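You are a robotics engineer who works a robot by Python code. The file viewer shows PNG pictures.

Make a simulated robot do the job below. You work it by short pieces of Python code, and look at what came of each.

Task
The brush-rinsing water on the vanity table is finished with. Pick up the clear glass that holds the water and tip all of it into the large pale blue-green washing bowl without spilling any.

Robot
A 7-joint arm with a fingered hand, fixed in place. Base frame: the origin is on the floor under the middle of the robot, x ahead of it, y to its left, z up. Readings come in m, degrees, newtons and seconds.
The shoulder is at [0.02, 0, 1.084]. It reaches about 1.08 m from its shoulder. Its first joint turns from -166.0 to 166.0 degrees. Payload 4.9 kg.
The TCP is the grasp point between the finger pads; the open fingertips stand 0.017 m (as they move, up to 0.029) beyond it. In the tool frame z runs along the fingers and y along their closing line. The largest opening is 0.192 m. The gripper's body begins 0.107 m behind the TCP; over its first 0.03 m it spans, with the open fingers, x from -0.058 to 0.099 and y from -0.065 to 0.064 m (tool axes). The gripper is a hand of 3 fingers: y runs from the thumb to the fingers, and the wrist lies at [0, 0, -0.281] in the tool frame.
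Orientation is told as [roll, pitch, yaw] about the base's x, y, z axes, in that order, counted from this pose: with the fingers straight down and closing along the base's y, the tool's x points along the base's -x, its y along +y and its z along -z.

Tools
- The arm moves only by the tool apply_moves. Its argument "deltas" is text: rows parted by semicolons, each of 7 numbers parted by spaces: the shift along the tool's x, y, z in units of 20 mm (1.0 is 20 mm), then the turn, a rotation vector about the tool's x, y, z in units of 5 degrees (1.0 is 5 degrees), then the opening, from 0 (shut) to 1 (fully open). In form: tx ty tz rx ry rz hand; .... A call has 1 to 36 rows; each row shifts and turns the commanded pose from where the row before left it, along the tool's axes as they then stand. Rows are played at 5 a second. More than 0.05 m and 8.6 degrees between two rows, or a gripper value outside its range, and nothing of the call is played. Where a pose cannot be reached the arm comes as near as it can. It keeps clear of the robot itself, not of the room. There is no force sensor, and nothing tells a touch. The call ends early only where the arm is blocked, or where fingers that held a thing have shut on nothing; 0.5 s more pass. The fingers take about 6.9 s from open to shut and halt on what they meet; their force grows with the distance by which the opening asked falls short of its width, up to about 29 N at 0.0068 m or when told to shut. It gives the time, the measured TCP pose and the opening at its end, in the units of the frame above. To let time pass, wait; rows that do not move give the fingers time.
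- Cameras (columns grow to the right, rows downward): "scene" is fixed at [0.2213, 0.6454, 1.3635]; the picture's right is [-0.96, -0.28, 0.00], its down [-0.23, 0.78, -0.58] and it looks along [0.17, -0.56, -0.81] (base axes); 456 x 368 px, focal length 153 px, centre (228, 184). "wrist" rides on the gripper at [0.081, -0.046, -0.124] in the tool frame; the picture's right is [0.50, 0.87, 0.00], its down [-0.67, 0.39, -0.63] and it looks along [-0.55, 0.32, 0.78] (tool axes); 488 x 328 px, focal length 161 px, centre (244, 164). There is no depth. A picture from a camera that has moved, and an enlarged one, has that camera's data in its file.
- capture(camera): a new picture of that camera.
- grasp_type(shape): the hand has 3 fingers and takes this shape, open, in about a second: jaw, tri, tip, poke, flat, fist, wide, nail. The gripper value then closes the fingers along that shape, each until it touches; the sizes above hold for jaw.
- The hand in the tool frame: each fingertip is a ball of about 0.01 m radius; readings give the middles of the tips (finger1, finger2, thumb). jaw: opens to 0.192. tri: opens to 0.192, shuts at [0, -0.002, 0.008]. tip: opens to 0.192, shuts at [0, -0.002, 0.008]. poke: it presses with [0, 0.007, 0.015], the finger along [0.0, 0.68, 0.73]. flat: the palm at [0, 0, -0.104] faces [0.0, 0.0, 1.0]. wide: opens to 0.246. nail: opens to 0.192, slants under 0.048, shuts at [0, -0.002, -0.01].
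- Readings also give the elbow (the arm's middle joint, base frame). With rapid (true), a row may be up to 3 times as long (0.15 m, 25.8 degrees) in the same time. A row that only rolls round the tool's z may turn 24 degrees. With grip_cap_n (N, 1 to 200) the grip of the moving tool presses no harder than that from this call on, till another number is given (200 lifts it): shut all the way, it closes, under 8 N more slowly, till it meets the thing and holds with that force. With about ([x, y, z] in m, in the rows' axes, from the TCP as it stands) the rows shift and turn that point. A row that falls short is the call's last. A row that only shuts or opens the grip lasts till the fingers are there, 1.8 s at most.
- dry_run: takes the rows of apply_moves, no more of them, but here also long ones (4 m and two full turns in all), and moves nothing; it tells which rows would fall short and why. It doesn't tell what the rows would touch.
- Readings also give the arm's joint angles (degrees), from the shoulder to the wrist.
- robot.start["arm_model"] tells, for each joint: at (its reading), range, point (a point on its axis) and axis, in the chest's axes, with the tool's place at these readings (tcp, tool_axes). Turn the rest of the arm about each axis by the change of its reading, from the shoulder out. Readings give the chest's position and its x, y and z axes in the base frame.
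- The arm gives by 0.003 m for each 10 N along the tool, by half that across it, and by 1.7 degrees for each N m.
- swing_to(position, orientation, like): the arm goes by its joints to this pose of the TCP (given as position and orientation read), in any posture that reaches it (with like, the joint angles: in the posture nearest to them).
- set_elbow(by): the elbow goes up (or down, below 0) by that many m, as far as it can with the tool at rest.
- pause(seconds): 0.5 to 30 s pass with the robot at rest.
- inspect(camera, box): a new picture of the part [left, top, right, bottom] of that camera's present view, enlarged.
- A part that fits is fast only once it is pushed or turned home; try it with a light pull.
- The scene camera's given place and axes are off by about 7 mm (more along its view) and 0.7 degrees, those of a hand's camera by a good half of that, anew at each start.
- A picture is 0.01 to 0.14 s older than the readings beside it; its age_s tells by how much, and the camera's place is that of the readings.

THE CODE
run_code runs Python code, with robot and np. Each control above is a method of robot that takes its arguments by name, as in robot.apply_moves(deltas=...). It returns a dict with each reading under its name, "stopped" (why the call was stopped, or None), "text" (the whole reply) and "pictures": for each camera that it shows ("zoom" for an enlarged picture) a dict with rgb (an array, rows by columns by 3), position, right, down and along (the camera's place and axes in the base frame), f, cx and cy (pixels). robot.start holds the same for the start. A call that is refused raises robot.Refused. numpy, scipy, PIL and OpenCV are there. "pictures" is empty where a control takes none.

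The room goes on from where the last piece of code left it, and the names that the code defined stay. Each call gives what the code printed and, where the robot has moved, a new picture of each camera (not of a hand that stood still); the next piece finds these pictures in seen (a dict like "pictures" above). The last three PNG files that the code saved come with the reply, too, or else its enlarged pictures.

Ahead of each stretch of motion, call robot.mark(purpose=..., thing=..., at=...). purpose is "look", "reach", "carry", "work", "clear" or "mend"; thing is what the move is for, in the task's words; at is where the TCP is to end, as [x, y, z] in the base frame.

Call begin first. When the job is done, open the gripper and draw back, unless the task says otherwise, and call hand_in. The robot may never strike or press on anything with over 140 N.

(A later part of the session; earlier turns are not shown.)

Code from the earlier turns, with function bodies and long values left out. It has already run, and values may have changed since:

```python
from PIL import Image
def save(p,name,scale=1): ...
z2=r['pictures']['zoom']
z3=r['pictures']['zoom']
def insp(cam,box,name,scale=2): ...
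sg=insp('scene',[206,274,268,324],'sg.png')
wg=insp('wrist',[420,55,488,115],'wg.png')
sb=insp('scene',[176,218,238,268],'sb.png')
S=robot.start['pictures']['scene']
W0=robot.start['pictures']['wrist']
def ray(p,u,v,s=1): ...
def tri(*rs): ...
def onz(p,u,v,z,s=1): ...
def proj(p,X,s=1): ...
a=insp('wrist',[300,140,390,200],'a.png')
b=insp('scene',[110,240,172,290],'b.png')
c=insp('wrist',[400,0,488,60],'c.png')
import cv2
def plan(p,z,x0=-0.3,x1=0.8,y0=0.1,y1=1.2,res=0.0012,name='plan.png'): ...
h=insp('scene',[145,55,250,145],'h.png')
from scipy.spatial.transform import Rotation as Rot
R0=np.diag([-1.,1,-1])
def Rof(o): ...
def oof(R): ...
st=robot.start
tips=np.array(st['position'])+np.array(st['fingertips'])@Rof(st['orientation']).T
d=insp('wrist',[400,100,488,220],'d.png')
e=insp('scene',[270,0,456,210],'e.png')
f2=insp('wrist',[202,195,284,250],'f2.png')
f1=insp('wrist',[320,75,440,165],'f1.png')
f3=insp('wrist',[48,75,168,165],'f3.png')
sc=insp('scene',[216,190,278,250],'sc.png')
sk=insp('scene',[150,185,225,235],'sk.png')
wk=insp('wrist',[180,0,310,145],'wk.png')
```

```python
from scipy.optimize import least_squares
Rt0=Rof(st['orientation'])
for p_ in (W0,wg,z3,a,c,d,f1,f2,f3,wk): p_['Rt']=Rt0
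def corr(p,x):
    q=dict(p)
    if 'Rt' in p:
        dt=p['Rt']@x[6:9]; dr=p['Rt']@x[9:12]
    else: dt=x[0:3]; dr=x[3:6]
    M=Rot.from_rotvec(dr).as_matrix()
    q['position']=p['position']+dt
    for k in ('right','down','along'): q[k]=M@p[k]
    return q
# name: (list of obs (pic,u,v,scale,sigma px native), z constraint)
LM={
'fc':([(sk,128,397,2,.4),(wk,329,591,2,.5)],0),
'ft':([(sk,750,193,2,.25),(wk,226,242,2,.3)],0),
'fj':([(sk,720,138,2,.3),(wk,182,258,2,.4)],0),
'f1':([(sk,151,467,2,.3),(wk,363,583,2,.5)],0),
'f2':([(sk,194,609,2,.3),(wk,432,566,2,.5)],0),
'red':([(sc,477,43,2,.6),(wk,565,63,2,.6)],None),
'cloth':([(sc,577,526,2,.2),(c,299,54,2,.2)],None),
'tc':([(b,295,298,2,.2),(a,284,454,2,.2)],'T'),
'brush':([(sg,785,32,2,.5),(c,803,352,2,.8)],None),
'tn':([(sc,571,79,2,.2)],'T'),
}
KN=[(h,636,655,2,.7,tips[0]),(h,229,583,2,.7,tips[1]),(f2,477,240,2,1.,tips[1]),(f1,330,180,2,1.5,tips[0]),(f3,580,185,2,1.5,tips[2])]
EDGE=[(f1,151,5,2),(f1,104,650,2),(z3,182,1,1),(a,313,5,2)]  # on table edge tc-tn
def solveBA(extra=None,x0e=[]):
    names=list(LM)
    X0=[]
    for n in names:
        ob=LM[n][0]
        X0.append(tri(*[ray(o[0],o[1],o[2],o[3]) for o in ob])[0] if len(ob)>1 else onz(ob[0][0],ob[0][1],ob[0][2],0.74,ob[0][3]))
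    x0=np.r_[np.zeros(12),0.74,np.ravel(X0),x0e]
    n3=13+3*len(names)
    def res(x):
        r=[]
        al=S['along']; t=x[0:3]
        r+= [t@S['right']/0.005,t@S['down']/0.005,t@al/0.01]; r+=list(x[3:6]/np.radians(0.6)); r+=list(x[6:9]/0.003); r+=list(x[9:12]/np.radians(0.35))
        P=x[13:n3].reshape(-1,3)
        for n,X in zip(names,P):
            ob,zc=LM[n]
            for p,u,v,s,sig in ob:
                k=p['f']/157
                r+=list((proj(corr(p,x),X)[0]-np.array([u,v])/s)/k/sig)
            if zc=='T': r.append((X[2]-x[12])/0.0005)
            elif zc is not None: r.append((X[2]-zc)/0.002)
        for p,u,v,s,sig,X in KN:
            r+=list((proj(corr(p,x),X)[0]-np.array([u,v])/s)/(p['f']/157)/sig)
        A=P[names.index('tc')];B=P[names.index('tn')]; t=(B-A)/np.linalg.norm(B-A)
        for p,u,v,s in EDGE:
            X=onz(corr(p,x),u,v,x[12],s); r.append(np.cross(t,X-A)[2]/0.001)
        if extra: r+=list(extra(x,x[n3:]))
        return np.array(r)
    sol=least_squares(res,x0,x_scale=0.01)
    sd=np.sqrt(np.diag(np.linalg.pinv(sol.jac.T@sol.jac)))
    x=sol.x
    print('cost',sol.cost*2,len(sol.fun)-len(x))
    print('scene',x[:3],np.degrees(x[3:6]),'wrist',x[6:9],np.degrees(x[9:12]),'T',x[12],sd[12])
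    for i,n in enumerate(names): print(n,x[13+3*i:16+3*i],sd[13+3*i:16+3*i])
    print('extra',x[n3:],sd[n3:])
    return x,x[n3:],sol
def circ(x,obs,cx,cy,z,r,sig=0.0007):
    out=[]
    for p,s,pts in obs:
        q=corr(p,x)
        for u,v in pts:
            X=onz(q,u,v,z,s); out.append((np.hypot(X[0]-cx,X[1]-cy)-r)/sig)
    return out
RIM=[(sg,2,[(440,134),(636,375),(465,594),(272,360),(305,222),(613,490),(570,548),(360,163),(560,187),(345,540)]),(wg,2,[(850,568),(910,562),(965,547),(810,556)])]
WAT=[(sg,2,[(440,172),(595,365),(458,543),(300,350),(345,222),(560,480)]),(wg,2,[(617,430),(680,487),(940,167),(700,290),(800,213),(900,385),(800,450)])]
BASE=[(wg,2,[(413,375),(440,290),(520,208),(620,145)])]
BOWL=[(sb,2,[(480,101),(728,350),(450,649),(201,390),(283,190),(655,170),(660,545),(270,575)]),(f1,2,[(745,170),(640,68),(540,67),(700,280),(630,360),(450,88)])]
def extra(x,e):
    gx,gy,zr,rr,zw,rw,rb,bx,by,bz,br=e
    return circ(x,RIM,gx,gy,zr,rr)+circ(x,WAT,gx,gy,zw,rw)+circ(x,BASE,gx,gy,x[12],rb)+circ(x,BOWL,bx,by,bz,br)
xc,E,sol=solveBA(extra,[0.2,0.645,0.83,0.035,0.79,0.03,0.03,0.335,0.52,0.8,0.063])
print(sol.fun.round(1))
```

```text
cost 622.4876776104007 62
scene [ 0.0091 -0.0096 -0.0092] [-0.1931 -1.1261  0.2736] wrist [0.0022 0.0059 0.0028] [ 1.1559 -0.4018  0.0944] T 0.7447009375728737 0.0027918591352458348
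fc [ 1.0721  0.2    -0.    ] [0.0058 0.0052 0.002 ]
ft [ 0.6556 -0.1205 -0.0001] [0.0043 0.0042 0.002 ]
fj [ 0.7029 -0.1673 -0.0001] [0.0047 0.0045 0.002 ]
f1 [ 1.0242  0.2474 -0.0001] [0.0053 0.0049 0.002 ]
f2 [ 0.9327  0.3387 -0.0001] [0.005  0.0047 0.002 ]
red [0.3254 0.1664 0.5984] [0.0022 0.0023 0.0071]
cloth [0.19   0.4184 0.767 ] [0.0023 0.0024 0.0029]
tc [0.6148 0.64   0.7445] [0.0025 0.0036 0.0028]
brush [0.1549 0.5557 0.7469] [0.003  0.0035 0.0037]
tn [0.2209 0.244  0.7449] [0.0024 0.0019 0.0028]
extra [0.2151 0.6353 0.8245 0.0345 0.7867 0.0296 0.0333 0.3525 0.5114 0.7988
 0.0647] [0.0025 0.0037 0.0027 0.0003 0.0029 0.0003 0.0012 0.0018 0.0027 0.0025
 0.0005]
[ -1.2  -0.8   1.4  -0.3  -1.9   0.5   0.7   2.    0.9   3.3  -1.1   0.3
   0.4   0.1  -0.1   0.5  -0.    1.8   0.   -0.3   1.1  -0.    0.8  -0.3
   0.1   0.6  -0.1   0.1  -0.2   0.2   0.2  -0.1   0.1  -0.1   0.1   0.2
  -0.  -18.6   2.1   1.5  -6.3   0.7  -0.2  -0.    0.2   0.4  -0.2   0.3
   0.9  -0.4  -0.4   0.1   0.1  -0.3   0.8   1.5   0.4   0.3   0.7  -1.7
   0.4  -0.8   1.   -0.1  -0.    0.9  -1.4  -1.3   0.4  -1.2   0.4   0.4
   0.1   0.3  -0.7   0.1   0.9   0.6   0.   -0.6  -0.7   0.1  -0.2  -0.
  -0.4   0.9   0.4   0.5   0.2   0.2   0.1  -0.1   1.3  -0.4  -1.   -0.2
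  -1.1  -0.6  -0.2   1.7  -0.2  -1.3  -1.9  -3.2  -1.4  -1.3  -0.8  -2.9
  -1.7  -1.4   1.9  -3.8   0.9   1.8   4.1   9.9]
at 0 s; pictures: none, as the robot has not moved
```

```python
del LM['red']
BOWL[1][2].pop(); 
xc,E,sol=solveBA(extra,[0.2,0.645,0.83,0.035,0.79,0.03,0.03,0.335,0.52,0.8,0.063])
print(sol.fun.round(1))
def overlay(p,circles,name,s=2,pts=None):
    q=corr(p,xc)
    im=np.ascontiguousarray(np.array(Image.fromarray(np.asarray(p['rgb']).astype(np.uint8)).resize((int(p['rgb'].shape[1]*s),int(p['rgb'].shape[0]*s)),Image.LANCZOS)))
    t=np.linspace(0,2*np.pi,90)
    for cx,cy,z,r in circles:
        uv=proj(q,np.c_[cx+r*np.cos(t),cy+r*np.sin(t),np.full(t.size,z)],s)
        for u,v in uv: cv2.circle(im,(int(u),int(v)),1,(255,0,0),-1)
    if pts is not None:
        for u,v in proj(q,pts,s): cv2.circle(im,(int(u),int(v)),1,(255,255,0),-1)
    Image.fromarray(im).save(name)
def cs():
    gx,gy,zr,rr,zw,rw,rb,bx,by,bz,br=E[:11]
    return [(gx,gy,zr,rr),(gx,gy,zw,rw),(gx,gy,xc[12],rb),(bx,by,bz,br)]
overlay(wg,cs(),'o1.png');overlay(f1,cs(),'o2.png');overlay(z2,cs(),'o3.png')
```

```text
cost 55.48401515615546 60
scene [0.0066 0.0029 0.003 ] [ 0.0538 -0.6228  0.0518] wrist [0.0006 0.003  0.0024] [ 0.3456  0.1668 -0.0662] T 0.7395114472561525 0.002800562509187482
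fc [1.0579 0.2149 0.    ] [0.0056 0.0052 0.002 ]
ft [ 0.6432 -0.1048  0.0001] [0.0041 0.0042 0.002 ]
fj [ 0.69   -0.1512  0.    ] [0.0045 0.0045 0.002 ]
f1 [ 1.0105  0.262  -0.0001] [0.0051 0.0049 0.002 ]
f2 [ 0.9199  0.3534 -0.0001] [0.0048 0.0047 0.002 ]
cloth [0.1811 0.428  0.7618] [0.0023 0.0025 0.0029]
tc [0.6155 0.6541 0.7395] [0.0025 0.0037 0.0028]
brush [0.1446 0.5692 0.7437] [0.0031 0.0036 0.0037]
tn [0.2119 0.2479 0.7395] [0.0025 0.002  0.0028]
extra [0.2071 0.6502 0.8239 0.0353 0.7853 0.0305 0.0315 0.3474 0.5237 0.7977
 0.0651] [0.0026 0.0038 0.0027 0.0003 0.0028 0.0003 0.0012 0.0018 0.0028 0.0025
 0.0005]
[-1.4 -0.2 -0.3  0.1 -1.   0.1  0.2  1.   0.8  1.   0.5 -0.2  0.3  0.2
 -0.2  0.3  0.   0.2  0.3 -0.2  0.1  0.1 -0.3 -0.   0.1 -0.2  0.  -0.
 -0.1  0.2 -0.  -0.  -0.  -0.1  0.2  0.  -0.  -0.7  0.1  0.  -0.2  0.2
  0.1 -0.2  0.2  0.1 -0.4  0.1  0.1 -0.3  0.1  0.2  0.1 -0.5  0.1 -0.5
 -0.2 -0.4  1.  -0.3 -0.1  1.1 -1.  -0.6  0.1 -0.   0.5  0.5 -0.3  0.2
 -0.3  0.5  0.6  0.3  0.3 -0.8 -0.6 -0.  -0.3  0.1 -0.3  0.4  0.2  0.5
 -0.1 -0.2  0.  -0.2  0.7 -0.2 -0.5  0.2 -0.3 -0.5 -0.1  1.  -0.6 -0.3
 -0.5 -1.3 -0.3 -0.7  0.  -1.  -0.2 -0.6  0.4 -2.5  4.7 -0.3  2.2]
at 0 s; pictures: o1.png, o2.png, o3.png
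```

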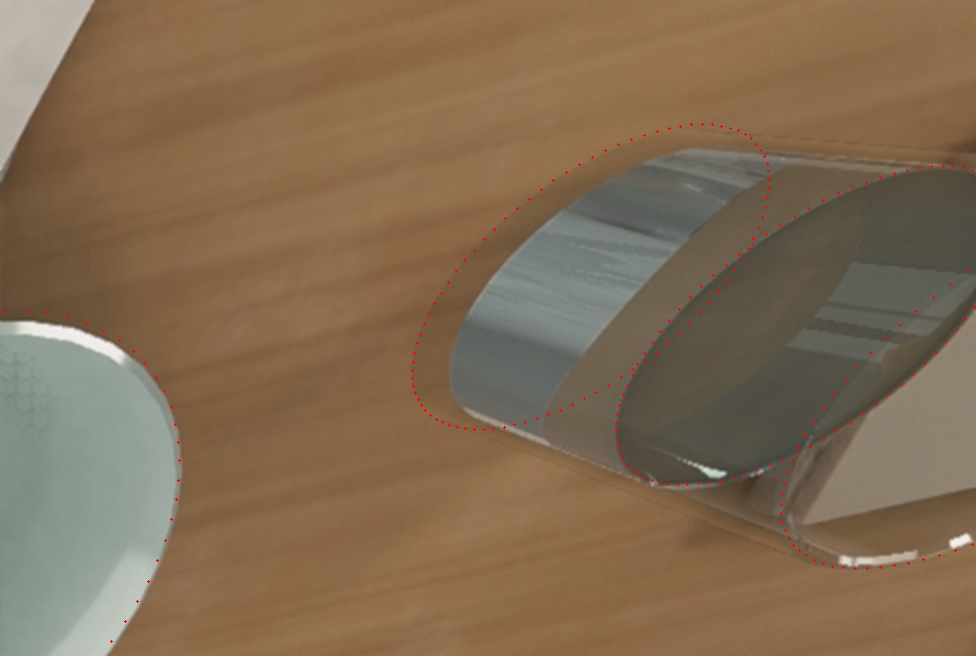

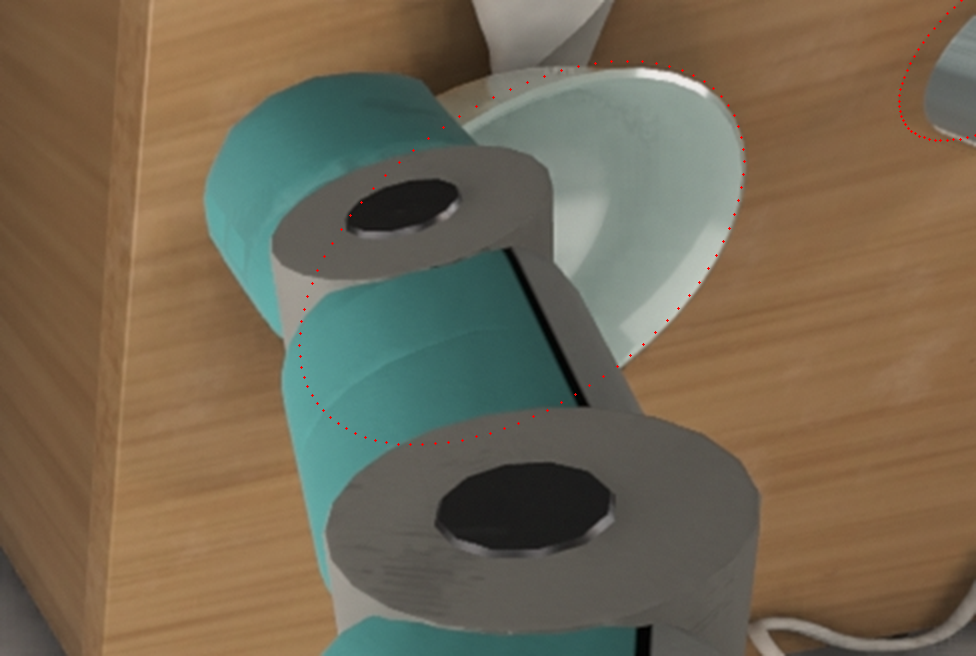

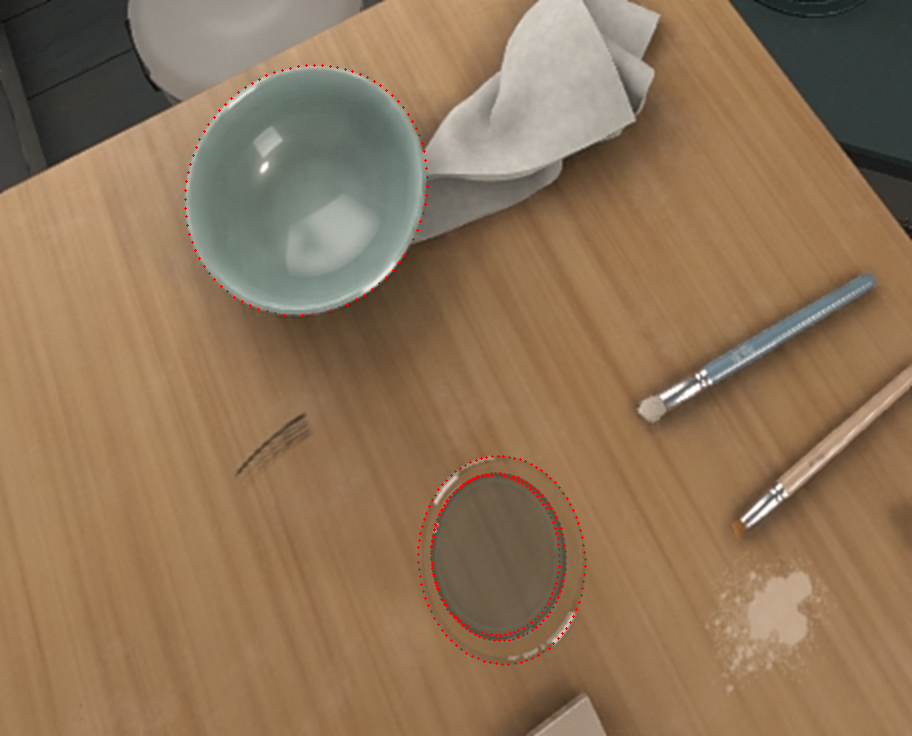

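```python
cmd_p=np.array(st['position'],float); cmd_R=Rof(st['orientation'])
def rows_from(poses,p,R):
    rows=[]
    for P,Q,g in poses:
        t=R.T@(P-p)/0.02; w=np.degrees(Rot.from_matrix(R.T@Q).as_rotvec())/5
        rows.append(' '.join('%.5f'%v for v in (*t,*w,g)))
        p,R=P,Q
    return '; '.join(rows)
def steps(poses,p,R):
    o=[]
    for P,Q,g in poses:
        o.append((np.linalg.norm(P-p),np.degrees(Rot.from_matrix(R.T@Q).magnitude()))); p,R=P,Q
    return np.array(o)
def play(poses,**k):
    global cmd_p,cmd_R,last
    last=robot.apply_moves(deltas=rows_from(poses,cmd_p,cmd_R),**k)
    cmd_p,cmd_R=poses[-1][0].copy(),poses[-1][1].copy()
    print(last['text']); print('stopped',last['stopped'],'cmd',cmd_p,oof(cmd_R))
    return last
def sm(t): t=np.clip(t,0,1); return t*t*(3-2*t)
def mj(t): t=np.clip(t,0,1); return t**3*(10-15*t+6*t*t)
def bez(P,t):
    P=[np.array(p,float) for p in P]
    while len(P)>1: P=[a_*(1-t)+b_*t for a_,b_ in zip(P[:-1],P[1:])]
    return P[0]
G=np.array([0.207,0.650]); B=np.array([0.347,0.524])
for PHI in (275,290,305):
    Rg=Rof([0,0,PHI-330]); u=np.array([np.cos(np.radians(PHI)),np.sin(np.radians(PHI)),0]); ax=np.cross([0,0,1],u)
    lip_t=Rg.T@(u*0.035+np.array([0,0,0.015]))
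    def pp(al,hh,back=0.022):
        R=Rot.from_rotvec(ax*np.radians(al)).as_matrix()@Rg
        return (np.r_[B,0.797+hh]-u*back-R@lip_t,R,0.5)
    poses=[(np.r_[G,0.89],Rg,0.6),(np.r_[G,0.809],Rg,0.6),(np.r_[G,0.89],Rg,0.6),pp(20,0.1),pp(50,0.047),pp(70,0.045),pp(90,0.047),pp(105,0.07),pp(115,0.09)]
    r=robot.dry_run(deltas=rows_from(poses,cmd_p,cmd_R)); print(PHI,r)
print(onz(corr(e,xc),490,620,0.91,2),onz(corr(e,xc),410,485,0.91,2))
# finger joints in the finger's plane
for nm,(pp_,uu,vv) in dict(dist=(f1,403,205),mid=(f1,525,507)).items():
    o,dv=ray(corr(pp_,xc),uu,vv,2); o=Rt0.T@(o-st['position']); dv=Rt0.T@dv
    er=np.array([0.866,0.5,0]); n=np.array([0.5,-0.866,0]); X=o+dv*(0.01-o@n)/(dv@n); print(nm,X@er,X[2])
```

```text
275 {'stopped': None, 'text': 'every row is in reach\nfingertips at the last pose, as now bent (base frame): [[0.349, 0.507, 1.024], [0.434, 0.582, 0.881], [0.251, 0.566, 0.88]]', 'every row is in reach': '', 'fingertips at the last pose, as now bent (base frame)': [[0.349, 0.507, 1.024], [0.434, 0.582, 0.881], [0.251, 0.566, 0.88]], 'pictures': {}}
290 {'stopped': None, 'text': 'every row is in reach\nfingertips at the last pose, as now bent (base frame): [[0.353, 0.508, 1.024], [0.416, 0.602, 0.881], [0.244, 0.54, 0.88]]', 'every row is in reach': '', 'fingertips at the last pose, as now bent (base frame)': [[0.353, 0.508, 1.024], [0.416, 0.602, 0.881], [0.244, 0.54, 0.88]], 'pictures': {}}
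305 {'stopped': None, 'text': 'every row is in reach\nfingertips at the last pose, as now bent (base frame): [[0.357, 0.51, 1.024], [0.394, 0.617, 0.881], [0.243, 0.512, 0.88]]', 'every row is in reach': '', 'fingertips at the last pose, as now bent (base frame)': [[0.357, 0.51, 1.024], [0.394, 0.617, 0.881], [0.243, 0.512, 0.88]], 'pictures': {}}
[-0.0553  0.1887  0.91  ] [ 0.0208 -0.0281  0.91  ]
dist 0.09947209285754599 -0.01831633330095564
mid 0.08604034935625796 -0.056428848967545145
at 0 s; pictures: scene, wrist
```

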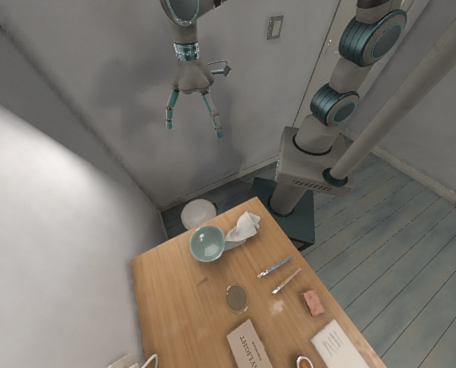

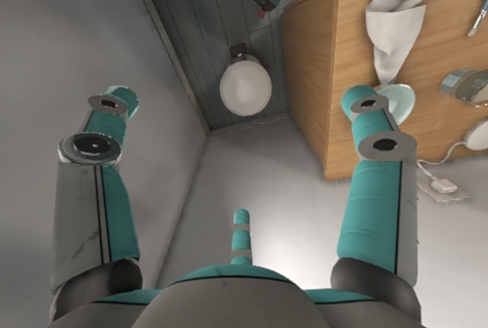

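```python
AM=robot.start['arm_model']; q0=np.array(AM['at']); CH=np.array(st['chest position'])
def fk(q):
    R=np.eye(3); t=np.zeros(3); pts=[]
    for i in range(7):
        p=np.array(AM['point'][i]); a_=np.array(AM['axis'][i]); a_=a_/np.linalg.norm(a_)
        pts.append(R@p+t+CH)
        M=Rot.from_rotvec(a_*np.radians(q[i]-q0[i])).as_matrix()
        t=t+R@(p-M@p); R=R@M
    return R@np.array(AM['tcp'])+t+CH, R@np.array(AM['tool_axes']).T, np.array(pts)
def ik(q,P,Q):
    q=q.copy()
    for it in range(30):
        p,R,_=fk(q); e_=np.r_[P-p,0.3*Rot.from_matrix(Q@R.T).as_rotvec()]
        if np.linalg.norm(e_)<1e-5: break
        J=[]
        for i in range(7):
            dq=q.copy(); dq[i]+=0.01; p2,R2,_=fk(dq); J.append(np.r_[p2-p,0.3*Rot.from_matrix(R2@R.T).as_rotvec()]/0.01)
        q+=np.clip(np.linalg.pinv(np.array(J).T)@e_,-5,5)
    return q
for PHI in (275,290,305):
    Rg=Rof([0,0,PHI-330]); u=np.array([np.cos(np.radians(PHI)),np.sin(np.radians(PHI)),0]); ax=np.cross([0,0,1],u)
    lip_t=Rg.T@(u*0.035+np.array([0,0,0.015]))
    poses=[(np.r_[G,0.89],Rg,0.6),(np.r_[G,0.809],Rg,0.6),(np.r_[G,0.89],Rg,0.6),pp(20,0.1),pp(35,0.07),pp(50,0.047),pp(60,0.045),pp(70,0.045),pp(80,0.045),pp(90,0.047),pp(105,0.07),pp(115,0.09)]
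    q=q0.copy(); print(PHI)
    for P,Q,g in poses:
        q=ik(q,P,Q); pts=fk(q)[2]; print(q.round(0),pts[3].round(2),pts[5].round(2))
```

```text
275
[-80.  39.  10.  66.  -0.  65.  45.] [0.07 0.27 1.31] [0.21 0.65 1.17]
[-80.  44.  12.  66.  -0.  58.  45.] [0.07 0.29 1.28] [0.21 0.65 1.09]
[-80.  39.   9.  67.  -0.  65.  45.] [0.07 0.27 1.31] [0.21 0.65 1.17]
[-62.  22.  20.  80.  16.  43.  17.] [0.12 0.19 1.36] [0.35 0.49 1.16]
[-57.  14.  33.  80.  41.  32.  -9.] [0.13 0.17 1.36] [0.36 0.42 1.11]
[-50.   1.  60.  66.  71.  35. -41.] [0.14 0.14 1.32] [0.36 0.37 1.04]
[-45.  -4.  73.  60.  86.  42. -56.] [0.14 0.12 1.29] [0.36 0.33 1.01]
[-41.  -6.  83.  55.  98.  50. -68.] [0.15 0.11 1.27] [0.37 0.31 0.97]
[-38.  -3.  89.  49. 107.  60. -76.] [0.16 0.1  1.24] [0.37 0.29 0.92]
[-35.   2.  93.  43. 114.  70. -82.] [0.17 0.11 1.21] [0.37 0.28 0.88]
[-34.  11.  96.  34. 122.  84. -86.] [0.18 0.11 1.17] [0.37 0.28 0.83]
[-35.  17.  97.  28. 128.  93. -88.] [0.19 0.11 1.15] [0.37 0.29 0.81]
290
[-80.  39.  10.  66.  -0.  65.  30.] [0.07 0.27 1.31] [0.21 0.65 1.17]
[-80.  44.  13.  66.  -0.  58.  30.] [0.07 0.29 1.28] [0.21 0.65 1.09]
[-80.  39.  10.  66.  -0.  65.  30.] [0.07 0.27 1.31] [0.21 0.65 1.17]
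[-61.  23.  19.  78.  20.  48.  -1.] [0.13 0.19 1.36] [0.36 0.49 1.16]
[-55.  19.  28.  78.  44.  43. -25.] [0.14 0.18 1.35] [0.38 0.43 1.11]
[-47.  15.  43.  71.  67.  48. -49.] [0.17 0.16 1.32] [0.4  0.37 1.04]
[-43.  14.  49.  68.  79.  54. -62.] [0.18 0.15 1.3 ] [0.41 0.34 1.01]
[-39.  16.  54.  65.  88.  63. -71.] [0.2  0.15 1.28] [0.42 0.32 0.97]
[-36.  20.  57.  61.  95.  72. -77.] [0.22 0.15 1.25] [0.43 0.3  0.92]
[-34.  26.  59.  57. 101.  81. -82.] [0.24 0.15 1.22] [0.43 0.29 0.88]
[-33.  33.  60.  51. 109.  94. -85.] [0.25 0.15 1.19] [0.43 0.29 0.83]
[-34.  37.  60.  47. 115. 103. -85.] [0.26 0.16 1.16] [0.43 0.3  0.81]
305
[-80.  39.  10.  66.  -0.  65.  15.] [0.07 0.27 1.31] [0.21 0.65 1.17]
[-80.  44.  13.  66.  -0.  58.  15.] [0.07 0.29 1.28] [0.21 0.65 1.09]
[-80.  39.  10.  66.  -0.  65.  15.] [0.07 0.27 1.31] [0.21 0.65 1.17]
[-61.  25.  18.  76.  22.  54. -16.] [0.13 0.2  1.35] [0.37 0.49 1.16]
[-54.  24.  23.  76.  43.  53. -37.] [0.16 0.19 1.34] [0.41 0.44 1.11]
[-47.  26.  30.  71.  61.  59. -55.] [0.19 0.18 1.31] [0.44 0.39 1.04]
[-42.  29.  32.  69.  70.  66. -64.] [0.21 0.18 1.3 ] [0.46 0.37 1.01]
[-39.  33.  34.  66.  78.  74. -70.] [0.24 0.17 1.27] [0.47 0.35 0.97]
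[-37.  38.  35.  63.  84.  82. -75.] [0.26 0.17 1.24] [0.48 0.33 0.92]
[-35.  43.  35.  59.  90.  90. -78.] [0.27 0.18 1.21] [0.49 0.32 0.88]
[-34.  50.  36.  55.  99. 102. -79.] [0.29 0.18 1.17] [0.49 0.32 0.83]
[-34.  54.  35.  52. 105. 110. -79.] [0.29 0.18 1.15] [0.48 0.33 0.81]
at 0 s; pictures: none, as the robot has not moved
```

```python
PHI=290
Rg=Rof([0,0,PHI-330]); u=np.array([np.cos(np.radians(PHI)),np.sin(np.radians(PHI)),0]); ax=np.cross([0,0,1],u)
N=19
ctrl=[cmd_p,[0.40,0.36,0.99],[G[0]+0.02,G[1]-0.02,0.95],np.r_[G,0.885]]
poses=[(bez(ctrl,sm(i/N)),Rof([0,0,(PHI-330)*sm(i/N)]),1-0.4*i/N) for i in range(1,N+1)]
print(steps(poses,cmd_p,cmd_R).max(0))
assert steps(poses,cmd_p,cmd_R)[:,0].max()<0.0499
robot.mark(purpose='reach',thing='the clear glass that holds the water',at=[0.207,0.650,0.809])
play(poses);
```

```text
[0.0529 3.155 ]
Traceback (most recent call last):
  File "code12", line 7, in <module>
    assert steps(poses,cmd_p,cmd_R)[:,0].max()<0.0499
           ^^^^^^^^^^^^^^^^^^^^^^^^^^^^^^^^^^^^^^^^^^
AssertionError
at 0 s; pictures: none, as the robot has not moved
```

```python
N=22
poses=[(bez(ctrl,sm(i/N)),Rof([0,0,(PHI-330)*sm(i/N)]),1-0.4*i/N) for i in range(1,N+1)]
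print(steps(poses,cmd_p,cmd_R).max(0))
assert steps(poses,cmd_p,cmd_R)[:,0].max()<0.0499
robot.mark(purpose='reach',thing='the clear glass that holds the water',at=[0.207,0.650,0.809])
play(poses);
```

```text
[0.0457 2.7198]
time_s: 4.9
position: [0.2079, 0.6493, 0.8839]
orientation: [0.0, -0.1, -39.8]
finger_gap: 0.1142
shape: jaw
fingertips: [[0.0584, 0.0336, 0.0084], [-0.0576, 0.0342, 0.0078], [0.0007, -0.0668, 0.0084]]
joint angles: [-79.8, 38.0, 12.3, 65.2, -0.2, 64.6, 29.7]
elbow: [0.0674, 0.2702, 1.3109]
joints allow a turn about the tool's z of: [140.0, -200.0]
chest position: [-0.0004, -0.0011, 1.083]
chest axes: [[1.0, -0.0002, 0.0], [0.0002, 1.0, -0.0001], [0.0, 0.0001, 1.0]]
stopped None cmd [0.207 0.65  0.885] [  0.   0. -40.]
at 5 s; pictures: scene, wrist
```

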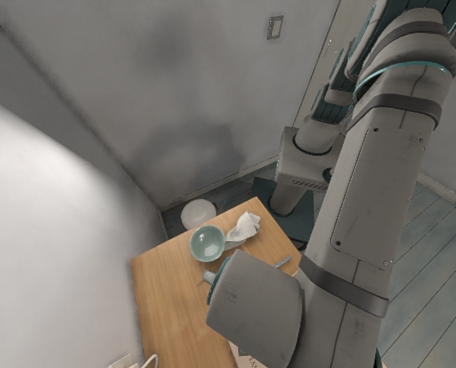

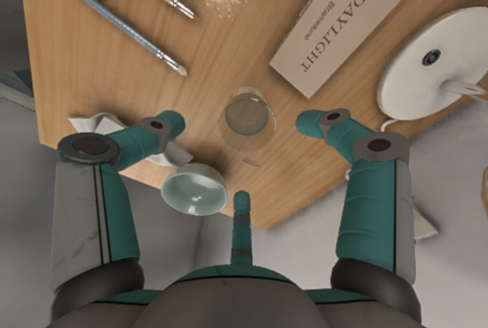

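```python
Rt1=Rof(last['orientation']); W1=seen['wrist']; W1['Rt']=Rt1; L1=last
g1=insp('wrist',[200,78,296,158],'g1.png'); g1['Rt']=Rt1
b1=insp('wrist',[150,150,280,238],'b1.png'); b1['Rt']=Rt1
c1=insp('wrist',[25,45,200,160],'c1.png'); c1['Rt']=Rt1
```

```text
g1.png 4.10 times; it has an f, cx and cy of its own {'position': array([0.115 , 0.6662, 1.0089]), 'right': array([ 0.1723,  0.9851, -0.0041]), 'down': array([ 0.7619, -0.1307,  0.6345]), 'along': array([ 0.6244, -0.1124, -0.773 ]), 'f': 658.6, 'cx': 227.6, 'cy': 352.6, 'age_s': 0.043}
b1.png 3.73 times; it has an f, cx and cy of its own {'position': array([0.115 , 0.6662, 1.0089]), 'right': array([ 0.1723,  0.9851, -0.0041]), 'down': array([ 0.7619, -0.1307,  0.6345]), 'along': array([ 0.6244, -0.1124, -0.773 ]), 'f': 598.8, 'cx': 352.1, 'cy': 52.2, 'age_s': 0.043}
c1.png 2.79 times; it has an f, cx and cy of its own {'position': array([0.115 , 0.6662, 1.0089]), 'right': array([ 0.1723,  0.9851, -0.0041]), 'down': array([ 0.7619, -0.1307,  0.6345]), 'along': array([ 0.6244, -0.1124, -0.773 ]), 'f': 448.0, 'cx': 610.7, 'cy': 335.5, 'age_s': 0.043}
at 5 s; pictures: g1.png, b1.png, c1.png
```

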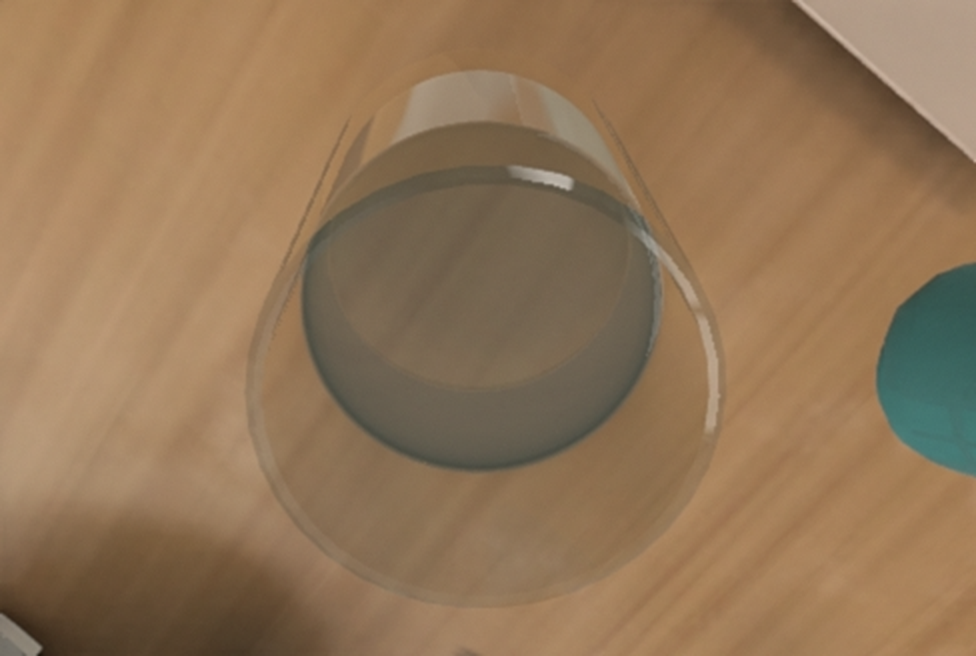

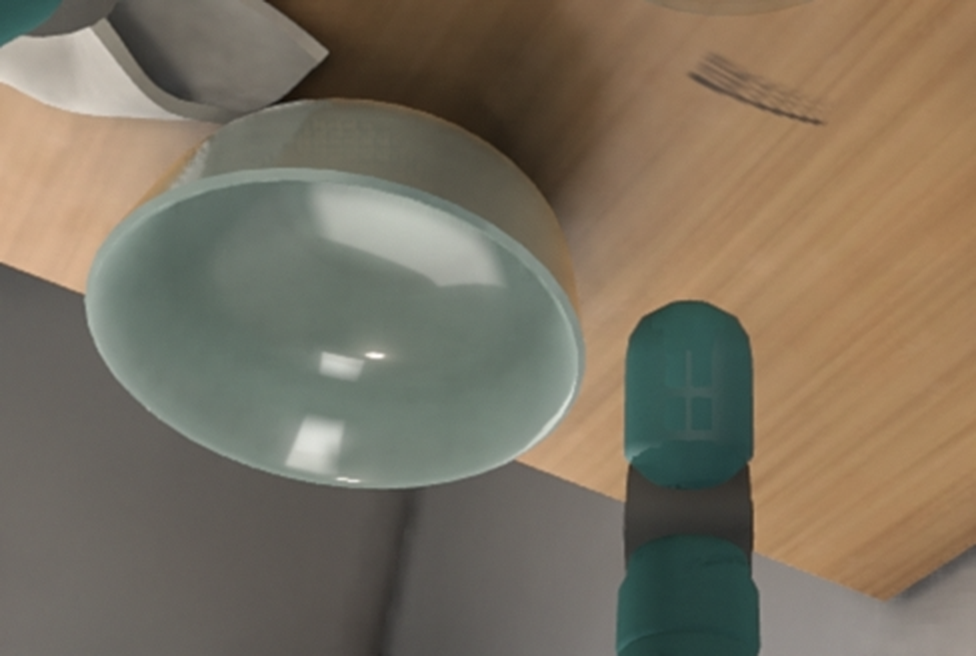

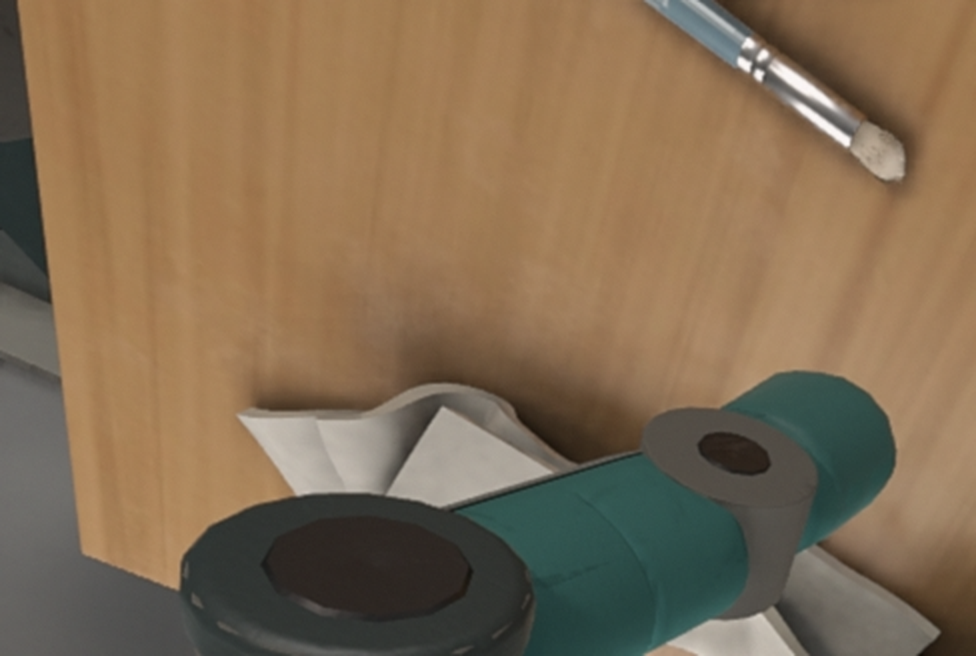

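```python
LM['cloth'][0].append((c1,442,406,2,.3))
LM['tn'][0].append((c1,81,553,2,.4))
LM['tc'][0].append((b1,886,601,2,.3))
LM['brush'][0].append((c1,879,151,2,.8))
LM['cl2']=([(sc,622,335,2,.3),(c1,237,415,2,.4)],None)
LM['sm1']=([(z2,237,473,2,.3),(b1,826,124,2,.4)],'T')
LM['sm2']=([(z2,305,414,2,.3),(b1,689,74,2,.4)],'T')
RIM.append((g1,2,[(246,390),(726,385),(485,607),(480,165),(575,175),(310,540),(660,535),(690,270),(275,285)]))
WAT.append((g1,2,[(302,295),(662,295),(480,472),(350,415),(610,420)]))
BOWL[1]=(f1,2,[(745,170),(640,68),(700,280),(630,360)])
BOWL.append((b1,2,[(85,300),(584,360),(290,168),(380,489),(150,198),(470,208),(170,425),(520,457)]))
xc,E,sol=solveBA(extra,list(E))
print(sol.fun.round(1))
overlay(g1,cs(),'o1.png');overlay(b1,cs(),'o2.png')
for nm,(pp_,uu,vv) in dict(dist=(c1,734,452),mid=(c1,367,565)).items():
    o,dv=ray(corr(pp_,xc),uu,vv,2); o=Rt1.T@(o-L1['position']); dv=Rt1.T@dv
    er=np.array([0,-1,0]); n=np.array([1,0,0]); X=o+dv*(0.012-o@n)/(dv@n); print(nm,X@er,X[2])
save(W1,'W1.png',2.5)
```

```text
cost 32.083868772054174 94
scene [0.0074 0.0063 0.0095] [ 0.3915 -0.4047 -0.0537] wrist [0.0001 0.0015 0.0025] [-0.2244  0.4178  0.0231] T 0.7397935697500495 0.0011108018616848543
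fc [ 1.0528  0.2244 -0.    ] [0.0042 0.0034 0.002 ]
ft [ 0.6375 -0.0942  0.0001] [0.0028 0.0024 0.002 ]
fj [ 0.684  -0.1403  0.    ] [0.0031 0.0027 0.002 ]
f1 [ 1.0059  0.2716 -0.0001] [0.0038 0.0031 0.002 ]
f2 [ 0.9159  0.3631 -0.0001] [0.0035 0.003  0.002 ]
cloth [0.1785 0.4333 0.7617] [0.0008 0.0009 0.001 ]
tc [0.6168 0.6605 0.7398] [0.0008 0.0009 0.0012]
brush [0.1419 0.5754 0.7454] [0.001  0.0012 0.0019]
tn [0.2096 0.2518 0.7396] [0.0011 0.0012 0.0011]
cl2 [0.1739 0.356  0.7466] [0.001  0.0024 0.0024]
sm1 [0.3424 0.6637 0.7399] [0.001  0.0009 0.0012]
sm2 [0.3177 0.6286 0.7398] [0.001  0.0009 0.0012]
extra [0.2056 0.6569 0.8262 0.0356 0.7878 0.0309 0.03   0.3468 0.5297 0.7999
 0.0649] [0.0007 0.0007 0.0012 0.0002 0.0011 0.0002 0.0007 0.0007 0.0007 0.001
 0.0002]
[-1.8 -0.5 -1.   0.7 -0.7 -0.1  0.   0.5  0.8 -0.6  1.2  0.1  0.5  0.2
 -0.2  0.5 -0.   0.3  0.3 -0.2  0.2  0.1 -0.3  0.1 -0.  -0.2  0.   0.1
 -0.1  0.2  0.2 -0.   0.1 -0.1  0.2  0.1 -0.  -0.2  0.4 -0.  -0.5  0.2
  0.5  0.3  0.1 -0.5  0.2  0.1  0.1  0.1 -0.1 -0.1  0.1 -0.5  0.3  0.2
  0.2 -0.3 -0.   0.5 -0.3 -0.1  0.  -0.  -0.  -0.7  0.4 -0.8 -0.5  0.2
 -0.2 -0.3  0.2 -0.4  0.1 -0.1 -0.   0.4 -0.3 -0.   1.  -0.5 -0.3  0.8
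 -0.5 -0.2  0.1  0.6  0.6  0.7 -0.5  0.2 -0.   0.7  0.4  0.1  0.5 -0.9
 -0.5 -0.2 -0.2  0.5 -0.6  0.1 -0.1 -0.3  0.   0.7  0.1 -0.3 -0.4 -0.
 -0.1 -0.3  0.5 -0.2 -0.6 -0.2 -0.5  0.1 -0.1 -0.   0.6  0.1 -0.7 -0.2
 -0.   0.8 -0.2  0.9 -0.   0.3 -1.   0.7  0.  -0.1  0.2 -0.5  0.2  0.1
  0.7 -0.2  0.2 -0.3 -1.3  0.8 -0.1 -0.9 -0.6  0.8  0.3  0.8 -0.6  0.4]
dist 0.07183363188431119 -0.022217141490235875
mid 0.08643205128388019 -0.058906104925466066
at 5 s; pictures: o1.png, o2.png, W1.png
```

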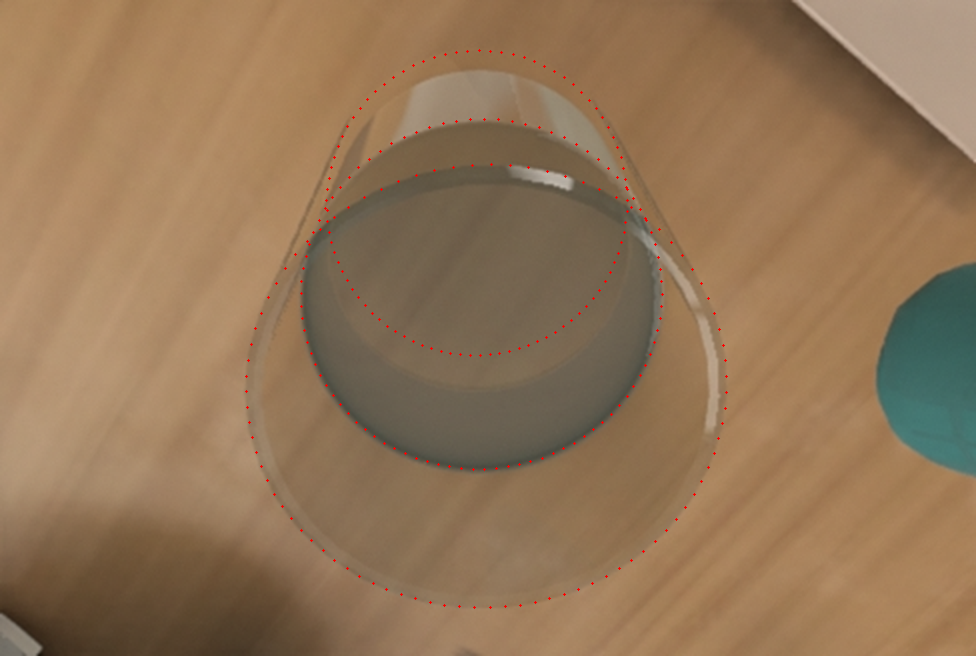

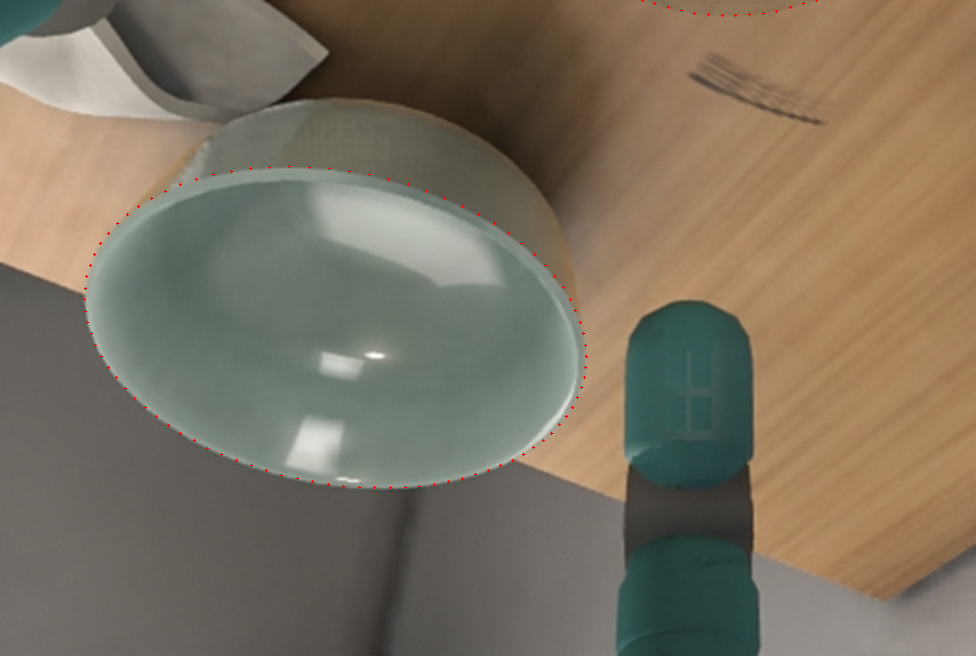

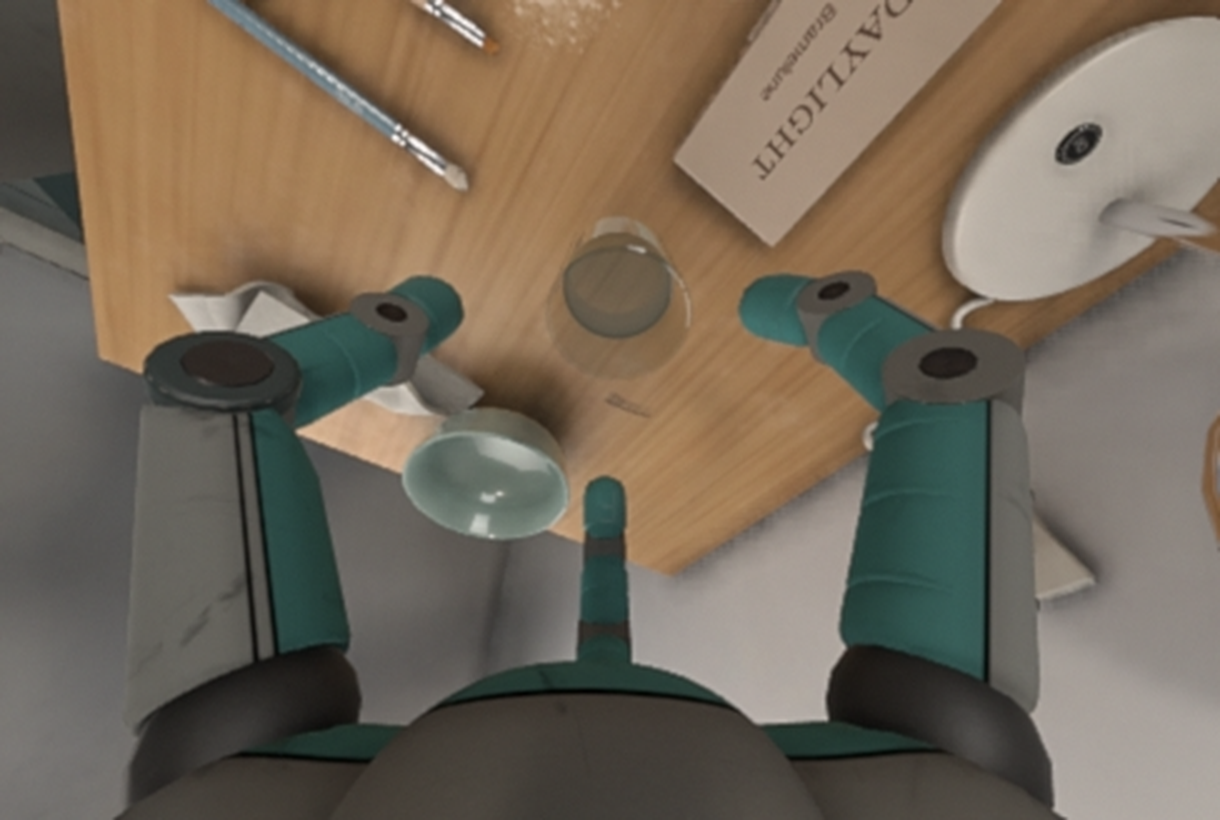

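```python
G=np.array([0.2051,0.6573]); B=np.array([0.3468,0.5297]); ZG=0.802
N=7
ctrl=[cmd_p,np.r_[G,0.865],np.r_[G,0.84],np.r_[G,ZG]]
poses=[(bez(ctrl,sm(i/N)),Rg,0.6-0.13*i/N) for i in range(1,N+1)]
poses+=[(np.r_[G,ZG],Rg,0.0)]
robot.mark(purpose='reach',thing='the clear glass that holds the water',at=[G[0],G[1],ZG])
play(poses,grip_cap_n=16);
```

```text
time_s: 8.8
position: [0.2067, 0.6573, 0.8012]
orientation: [-0.1, -0.2, -39.8]
finger_gap: 0.0633
shape: jaw
fingertips: [[0.0352, 0.0209, 0.0077], [-0.0352, 0.0198, 0.0067], [0.0002, -0.0416, 0.0073]]
joint angles: [-80.0, 44.4, 14.7, 63.0, -0.2, 58.1, 29.9]
elbow: [0.0727, 0.2966, 1.2689]
joints allow a turn about the tool's z of: [140.0, -200.0]
chest position: [-0.0004, -0.001, 1.083]
chest axes: [[1.0, -0.0002, 0.0], [0.0002, 1.0, -0.0002], [0.0, 0.0002, 1.0]]
stopped None cmd [0.2051 0.6573 0.802 ] [  0.   0. -40.]
at 9 s; pictures: scene, wrist
```

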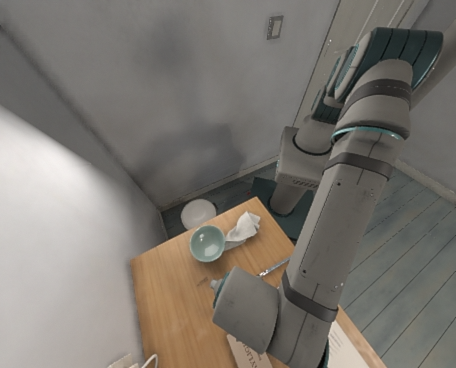

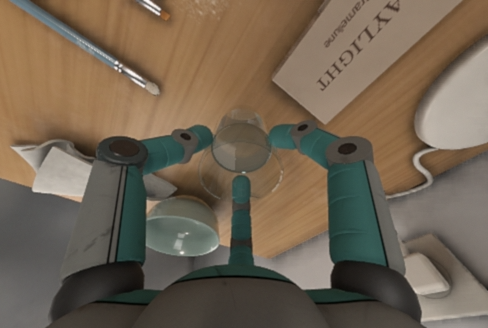

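```python
L2=last; Rt2=Rof(last['orientation'])
g2=insp('wrist',[160,95,325,210],'g2.png'); g2['Rt']=Rt2
overlay(g2,cs(),'o1.png')
W2=seen['wrist']; W2['Rt']=Rt2
for nm,(pp_,uu,vv) in dict(dist=(W2,186,137),mid=(W2,120,148)).items():
    o,dv=ray(corr(pp_,xc),uu,vv,1); o=Rt2.T@(o-L2['position']); dv=Rt2.T@dv
    er=np.array([0,-1,0]); n=np.array([1,0,0]); X=o+dv*(0.012-o@n)/(dv@n); print(nm,X@er,X[2])
```

```text
g2.png 2.85 times; it has an f, cx and cy of its own {'position': array([0.1126, 0.6737, 0.924 ]), 'right': array([ 0.1706,  0.9854, -0.004 ]), 'down': array([ 0.7626, -0.1295,  0.6338]), 'along': array([ 0.624 , -0.1112, -0.7735]), 'f': 458.2, 'cx': 248.3, 'cy': 196.8, 'age_s': 0.02}
dist 0.05320143174379443 -0.01808255828251225
mid 0.07817757200413636 -0.051321176332174756
at 9 s; pictures: g2.png, o1.png
```

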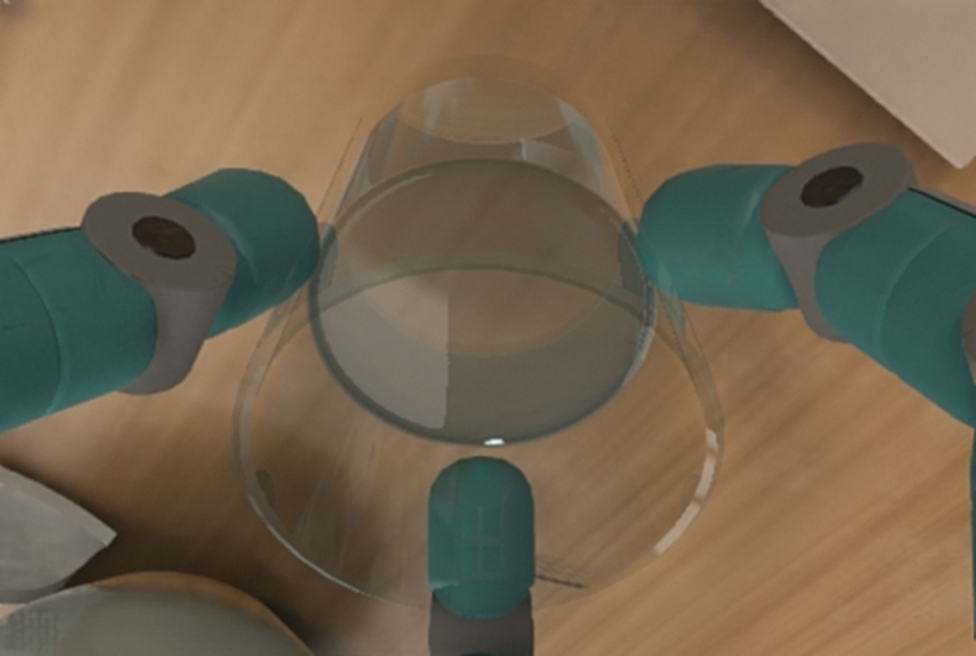

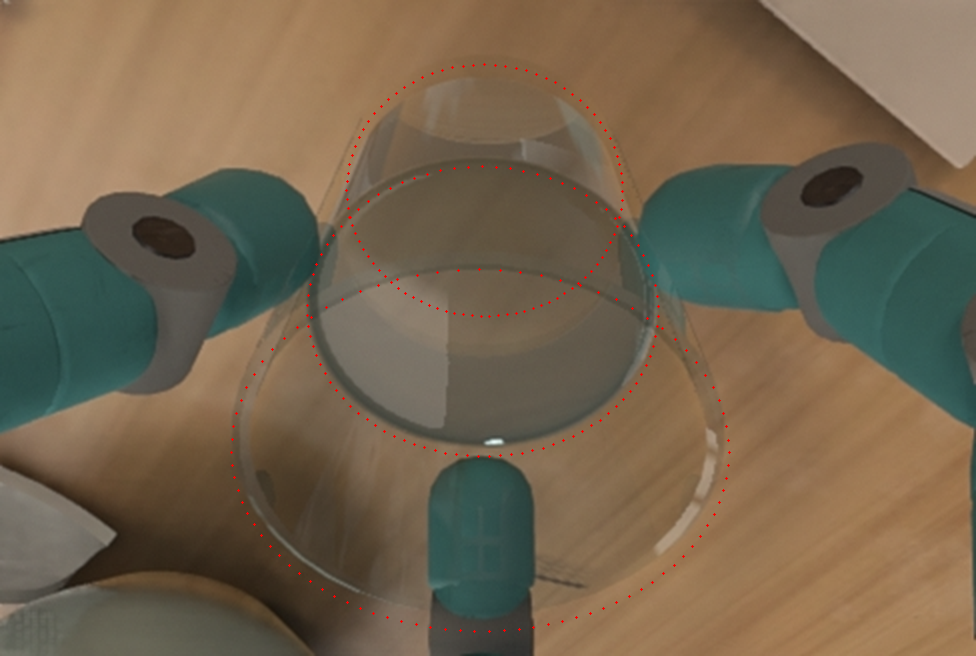

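```python
lip_t=Rg.T@(u*0.035+np.array([0,0,0.024]))
tt=np.linspace(0,2*np.pi,48,endpoint=False)
def ring(r,z,rad=0): return np.c_[r*np.cos(tt),r*np.sin(tt),np.full(tt.size,z),np.full(tt.size,rad)]
GL=np.vstack([ring(0.0356-0.0052*s,-0.024+0.0865*s) for s in np.linspace(0,1,15)])
FI=[]
prof=np.array([[0.0415,0.0075,0.011],[0.053,-0.019,0.015],[0.078,-0.052,0.019],[0.05,-0.105,0.018]])
for an in (30,150,270):
    for k in range(3):
        for s in np.linspace(0,1,8):
            r_,z_,rad=prof[k]*(1-s)+prof[k+1]*s; FI.append([r_*np.cos(np.radians(an)),r_*np.sin(np.radians(an)),z_,rad])
FI=np.array(FI)
BO=np.vstack([ring(0.066,z) for z in np.linspace(-0.104,-0.14,6)]+[ring(0.055,-0.165),ring(0.045,-0.2),ring(0.045,-0.24),[[0,0,-0.281,0.07]],[[0.09,-0.052,-0.13,0.03]]])
def clear(P,R):
    o=[]
    for M in (GL,FI,BO):
        X=P+M[:,:3]@R.T; r_=np.hypot(*(X[:,:2]-B).T); dz=X[:,2]-0.800
        dd=np.where(dz>0,np.hypot(r_-0.064,dz),r_-0.065)-M[:,3]
        o.append(dd.min())
    X=P+BO[:,:3]@R.T
    return np.array(o+[(X[:,2]-BO[:,3]).min()-0.74])
from scipy.interpolate import PchipInterpolator as PI
Hh=PI([30,38,50,60,70,80,90,100,108],[0.080,0.068,0.051,0.042,0.038,0.039,0.046,0.059,0.070])
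Bk=PI([30,50,70,90,108],[0.021,0.018,0.018,0.016,0.012])
def pour(al,g=0.0):
    R=Rot.from_rotvec(ax*np.radians(al)).as_matrix()@Rg
    return (np.r_[B,0.800+Hh(al)]-u*Bk(al)-R@lip_t,R,g)
for al in (30,38,45,50,55,60,70,80,90,95,100,105,108):
    P,R,_=pour(al); print(al,P,clear(P,R))
A0=35
Pe=pour(A0)[0]
N=17
ctrl=[cmd_p,np.r_[G,0.87],np.r_[G+0.15*(Pe[:2]-G),0.915],Pe+np.r_[0.3*(G-Pe[:2]),0.022],Pe]
carry=[]
for i in range(1,N+1):
    s=sm(i/N); al=A0*sm((i/N-0.35)/0.65)
    carry.append((bez(ctrl,s),Rot.from_rotvec(ax*np.radians(al)).as_matrix()@Rg,0.0))
    print(i,carry[-1][0],round(al,1),clear(*carry[-1][:2]))
print(steps(carry,cmd_p,cmd_R).max(0))
print(robot.dry_run(deltas=rows_from(carry+[pour(a_) for a_ in range(40,109,4)],cmd_p,cmd_R))['text'])
```

```text
30 [0.3251 0.5892 0.8767] [0.0085 0.0489 0.135  0.1938]
38 [0.3257 0.5876 0.8706] [0.0109 0.041  0.1124 0.172 ]
45 [0.3263 0.5861 0.8653] [0.0122 0.0343 0.0922 0.1521]
50 [0.3267 0.585  0.8624] [0.013  0.0307 0.0787 0.1387]
55 [0.3271 0.584  0.8607] [0.0144 0.0284 0.0663 0.1263]
60 [0.3275 0.5826 0.8603] [0.0165 0.0276 0.0552 0.1152]
70 [0.3288 0.5791 0.8627] [0.0227 0.025  0.0364 0.0962]
80 [0.3307 0.5739 0.8693] [0.0328 0.0212 0.0225 0.0824]
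90 [0.3331 0.5673 0.881 ] [0.0482 0.0233 0.015  0.071 ]
95 [0.3345 0.5636 0.8889] [0.058  0.0268 0.0143 0.0544]
100 [0.336  0.5594 0.8976] [0.0684 0.0314 0.0135 0.0388]
105 [0.3376 0.555  0.9058] [0.0781 0.0359 0.0131 0.0231]
108 [0.3386 0.5523 0.9107] [0.0836 0.0377 0.0121 0.0139]
1 [0.2051 0.6573 0.8047] 0.0 [0.092  0.0682 0.1245 0.1647]
2 [0.2053 0.6572 0.8122] 0.0 [0.0922 0.0722 0.131  0.1722]
3 [0.2059 0.6568 0.8234] 0.0 [0.0922 0.0779 0.1408 0.1834]
4 [0.2075 0.6559 0.837 ] 0.0 [0.0911 0.0831 0.1524 0.197 ]
5 [0.2107 0.6541 0.8514] 0.0 [0.0886 0.0864 0.1647 0.2114]
6 [0.216  0.651  0.8652] 0.0 [0.0841 0.0887 0.176  0.2252]
7 [0.2239 0.6465 0.8771] 0.9 [0.0774 0.0896 0.1842 0.2379]
8 [0.2343 0.6405 0.8859] 3.2 [0.0702 0.0883 0.1878 0.2461]
9 [0.2471 0.6332 0.8912] 6.5 [0.0618 0.0845 0.1874 0.247 ]
10 [0.2613 0.6251 0.893 ] 10.7 [0.0522 0.0786 0.1831 0.243 ]
11 [0.276  0.6166 0.8919] 15.2 [0.0418 0.0717 0.1756 0.2349]
12 [0.2901 0.6086 0.8886] 20.0 [0.032  0.0646 0.1659 0.2238]
13 [0.3025 0.6014 0.8843] 24.6 [0.0235 0.0581 0.1544 0.2115]
14 [0.3125 0.5957 0.8799] 28.7 [0.0172 0.0524 0.1421 0.1995]
15 [0.3197 0.5916 0.8762] 32.0 [0.013  0.0479 0.131  0.1895]
16 [0.324  0.5891 0.8737] 34.2 [0.0108 0.0449 0.1235 0.1827]
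17 [0.3255 0.5883 0.8728] 35.0 [0.0102 0.0439 0.1208 0.1802]
[0.017  4.7381]
every row is in reach
fingertips at the last pose, as now bent (base frame): [[0.34, 0.547, 0.951], [0.367, 0.576, 0.893], [0.301, 0.552, 0.893]]
at 9 s; pictures: scene, wrist
```

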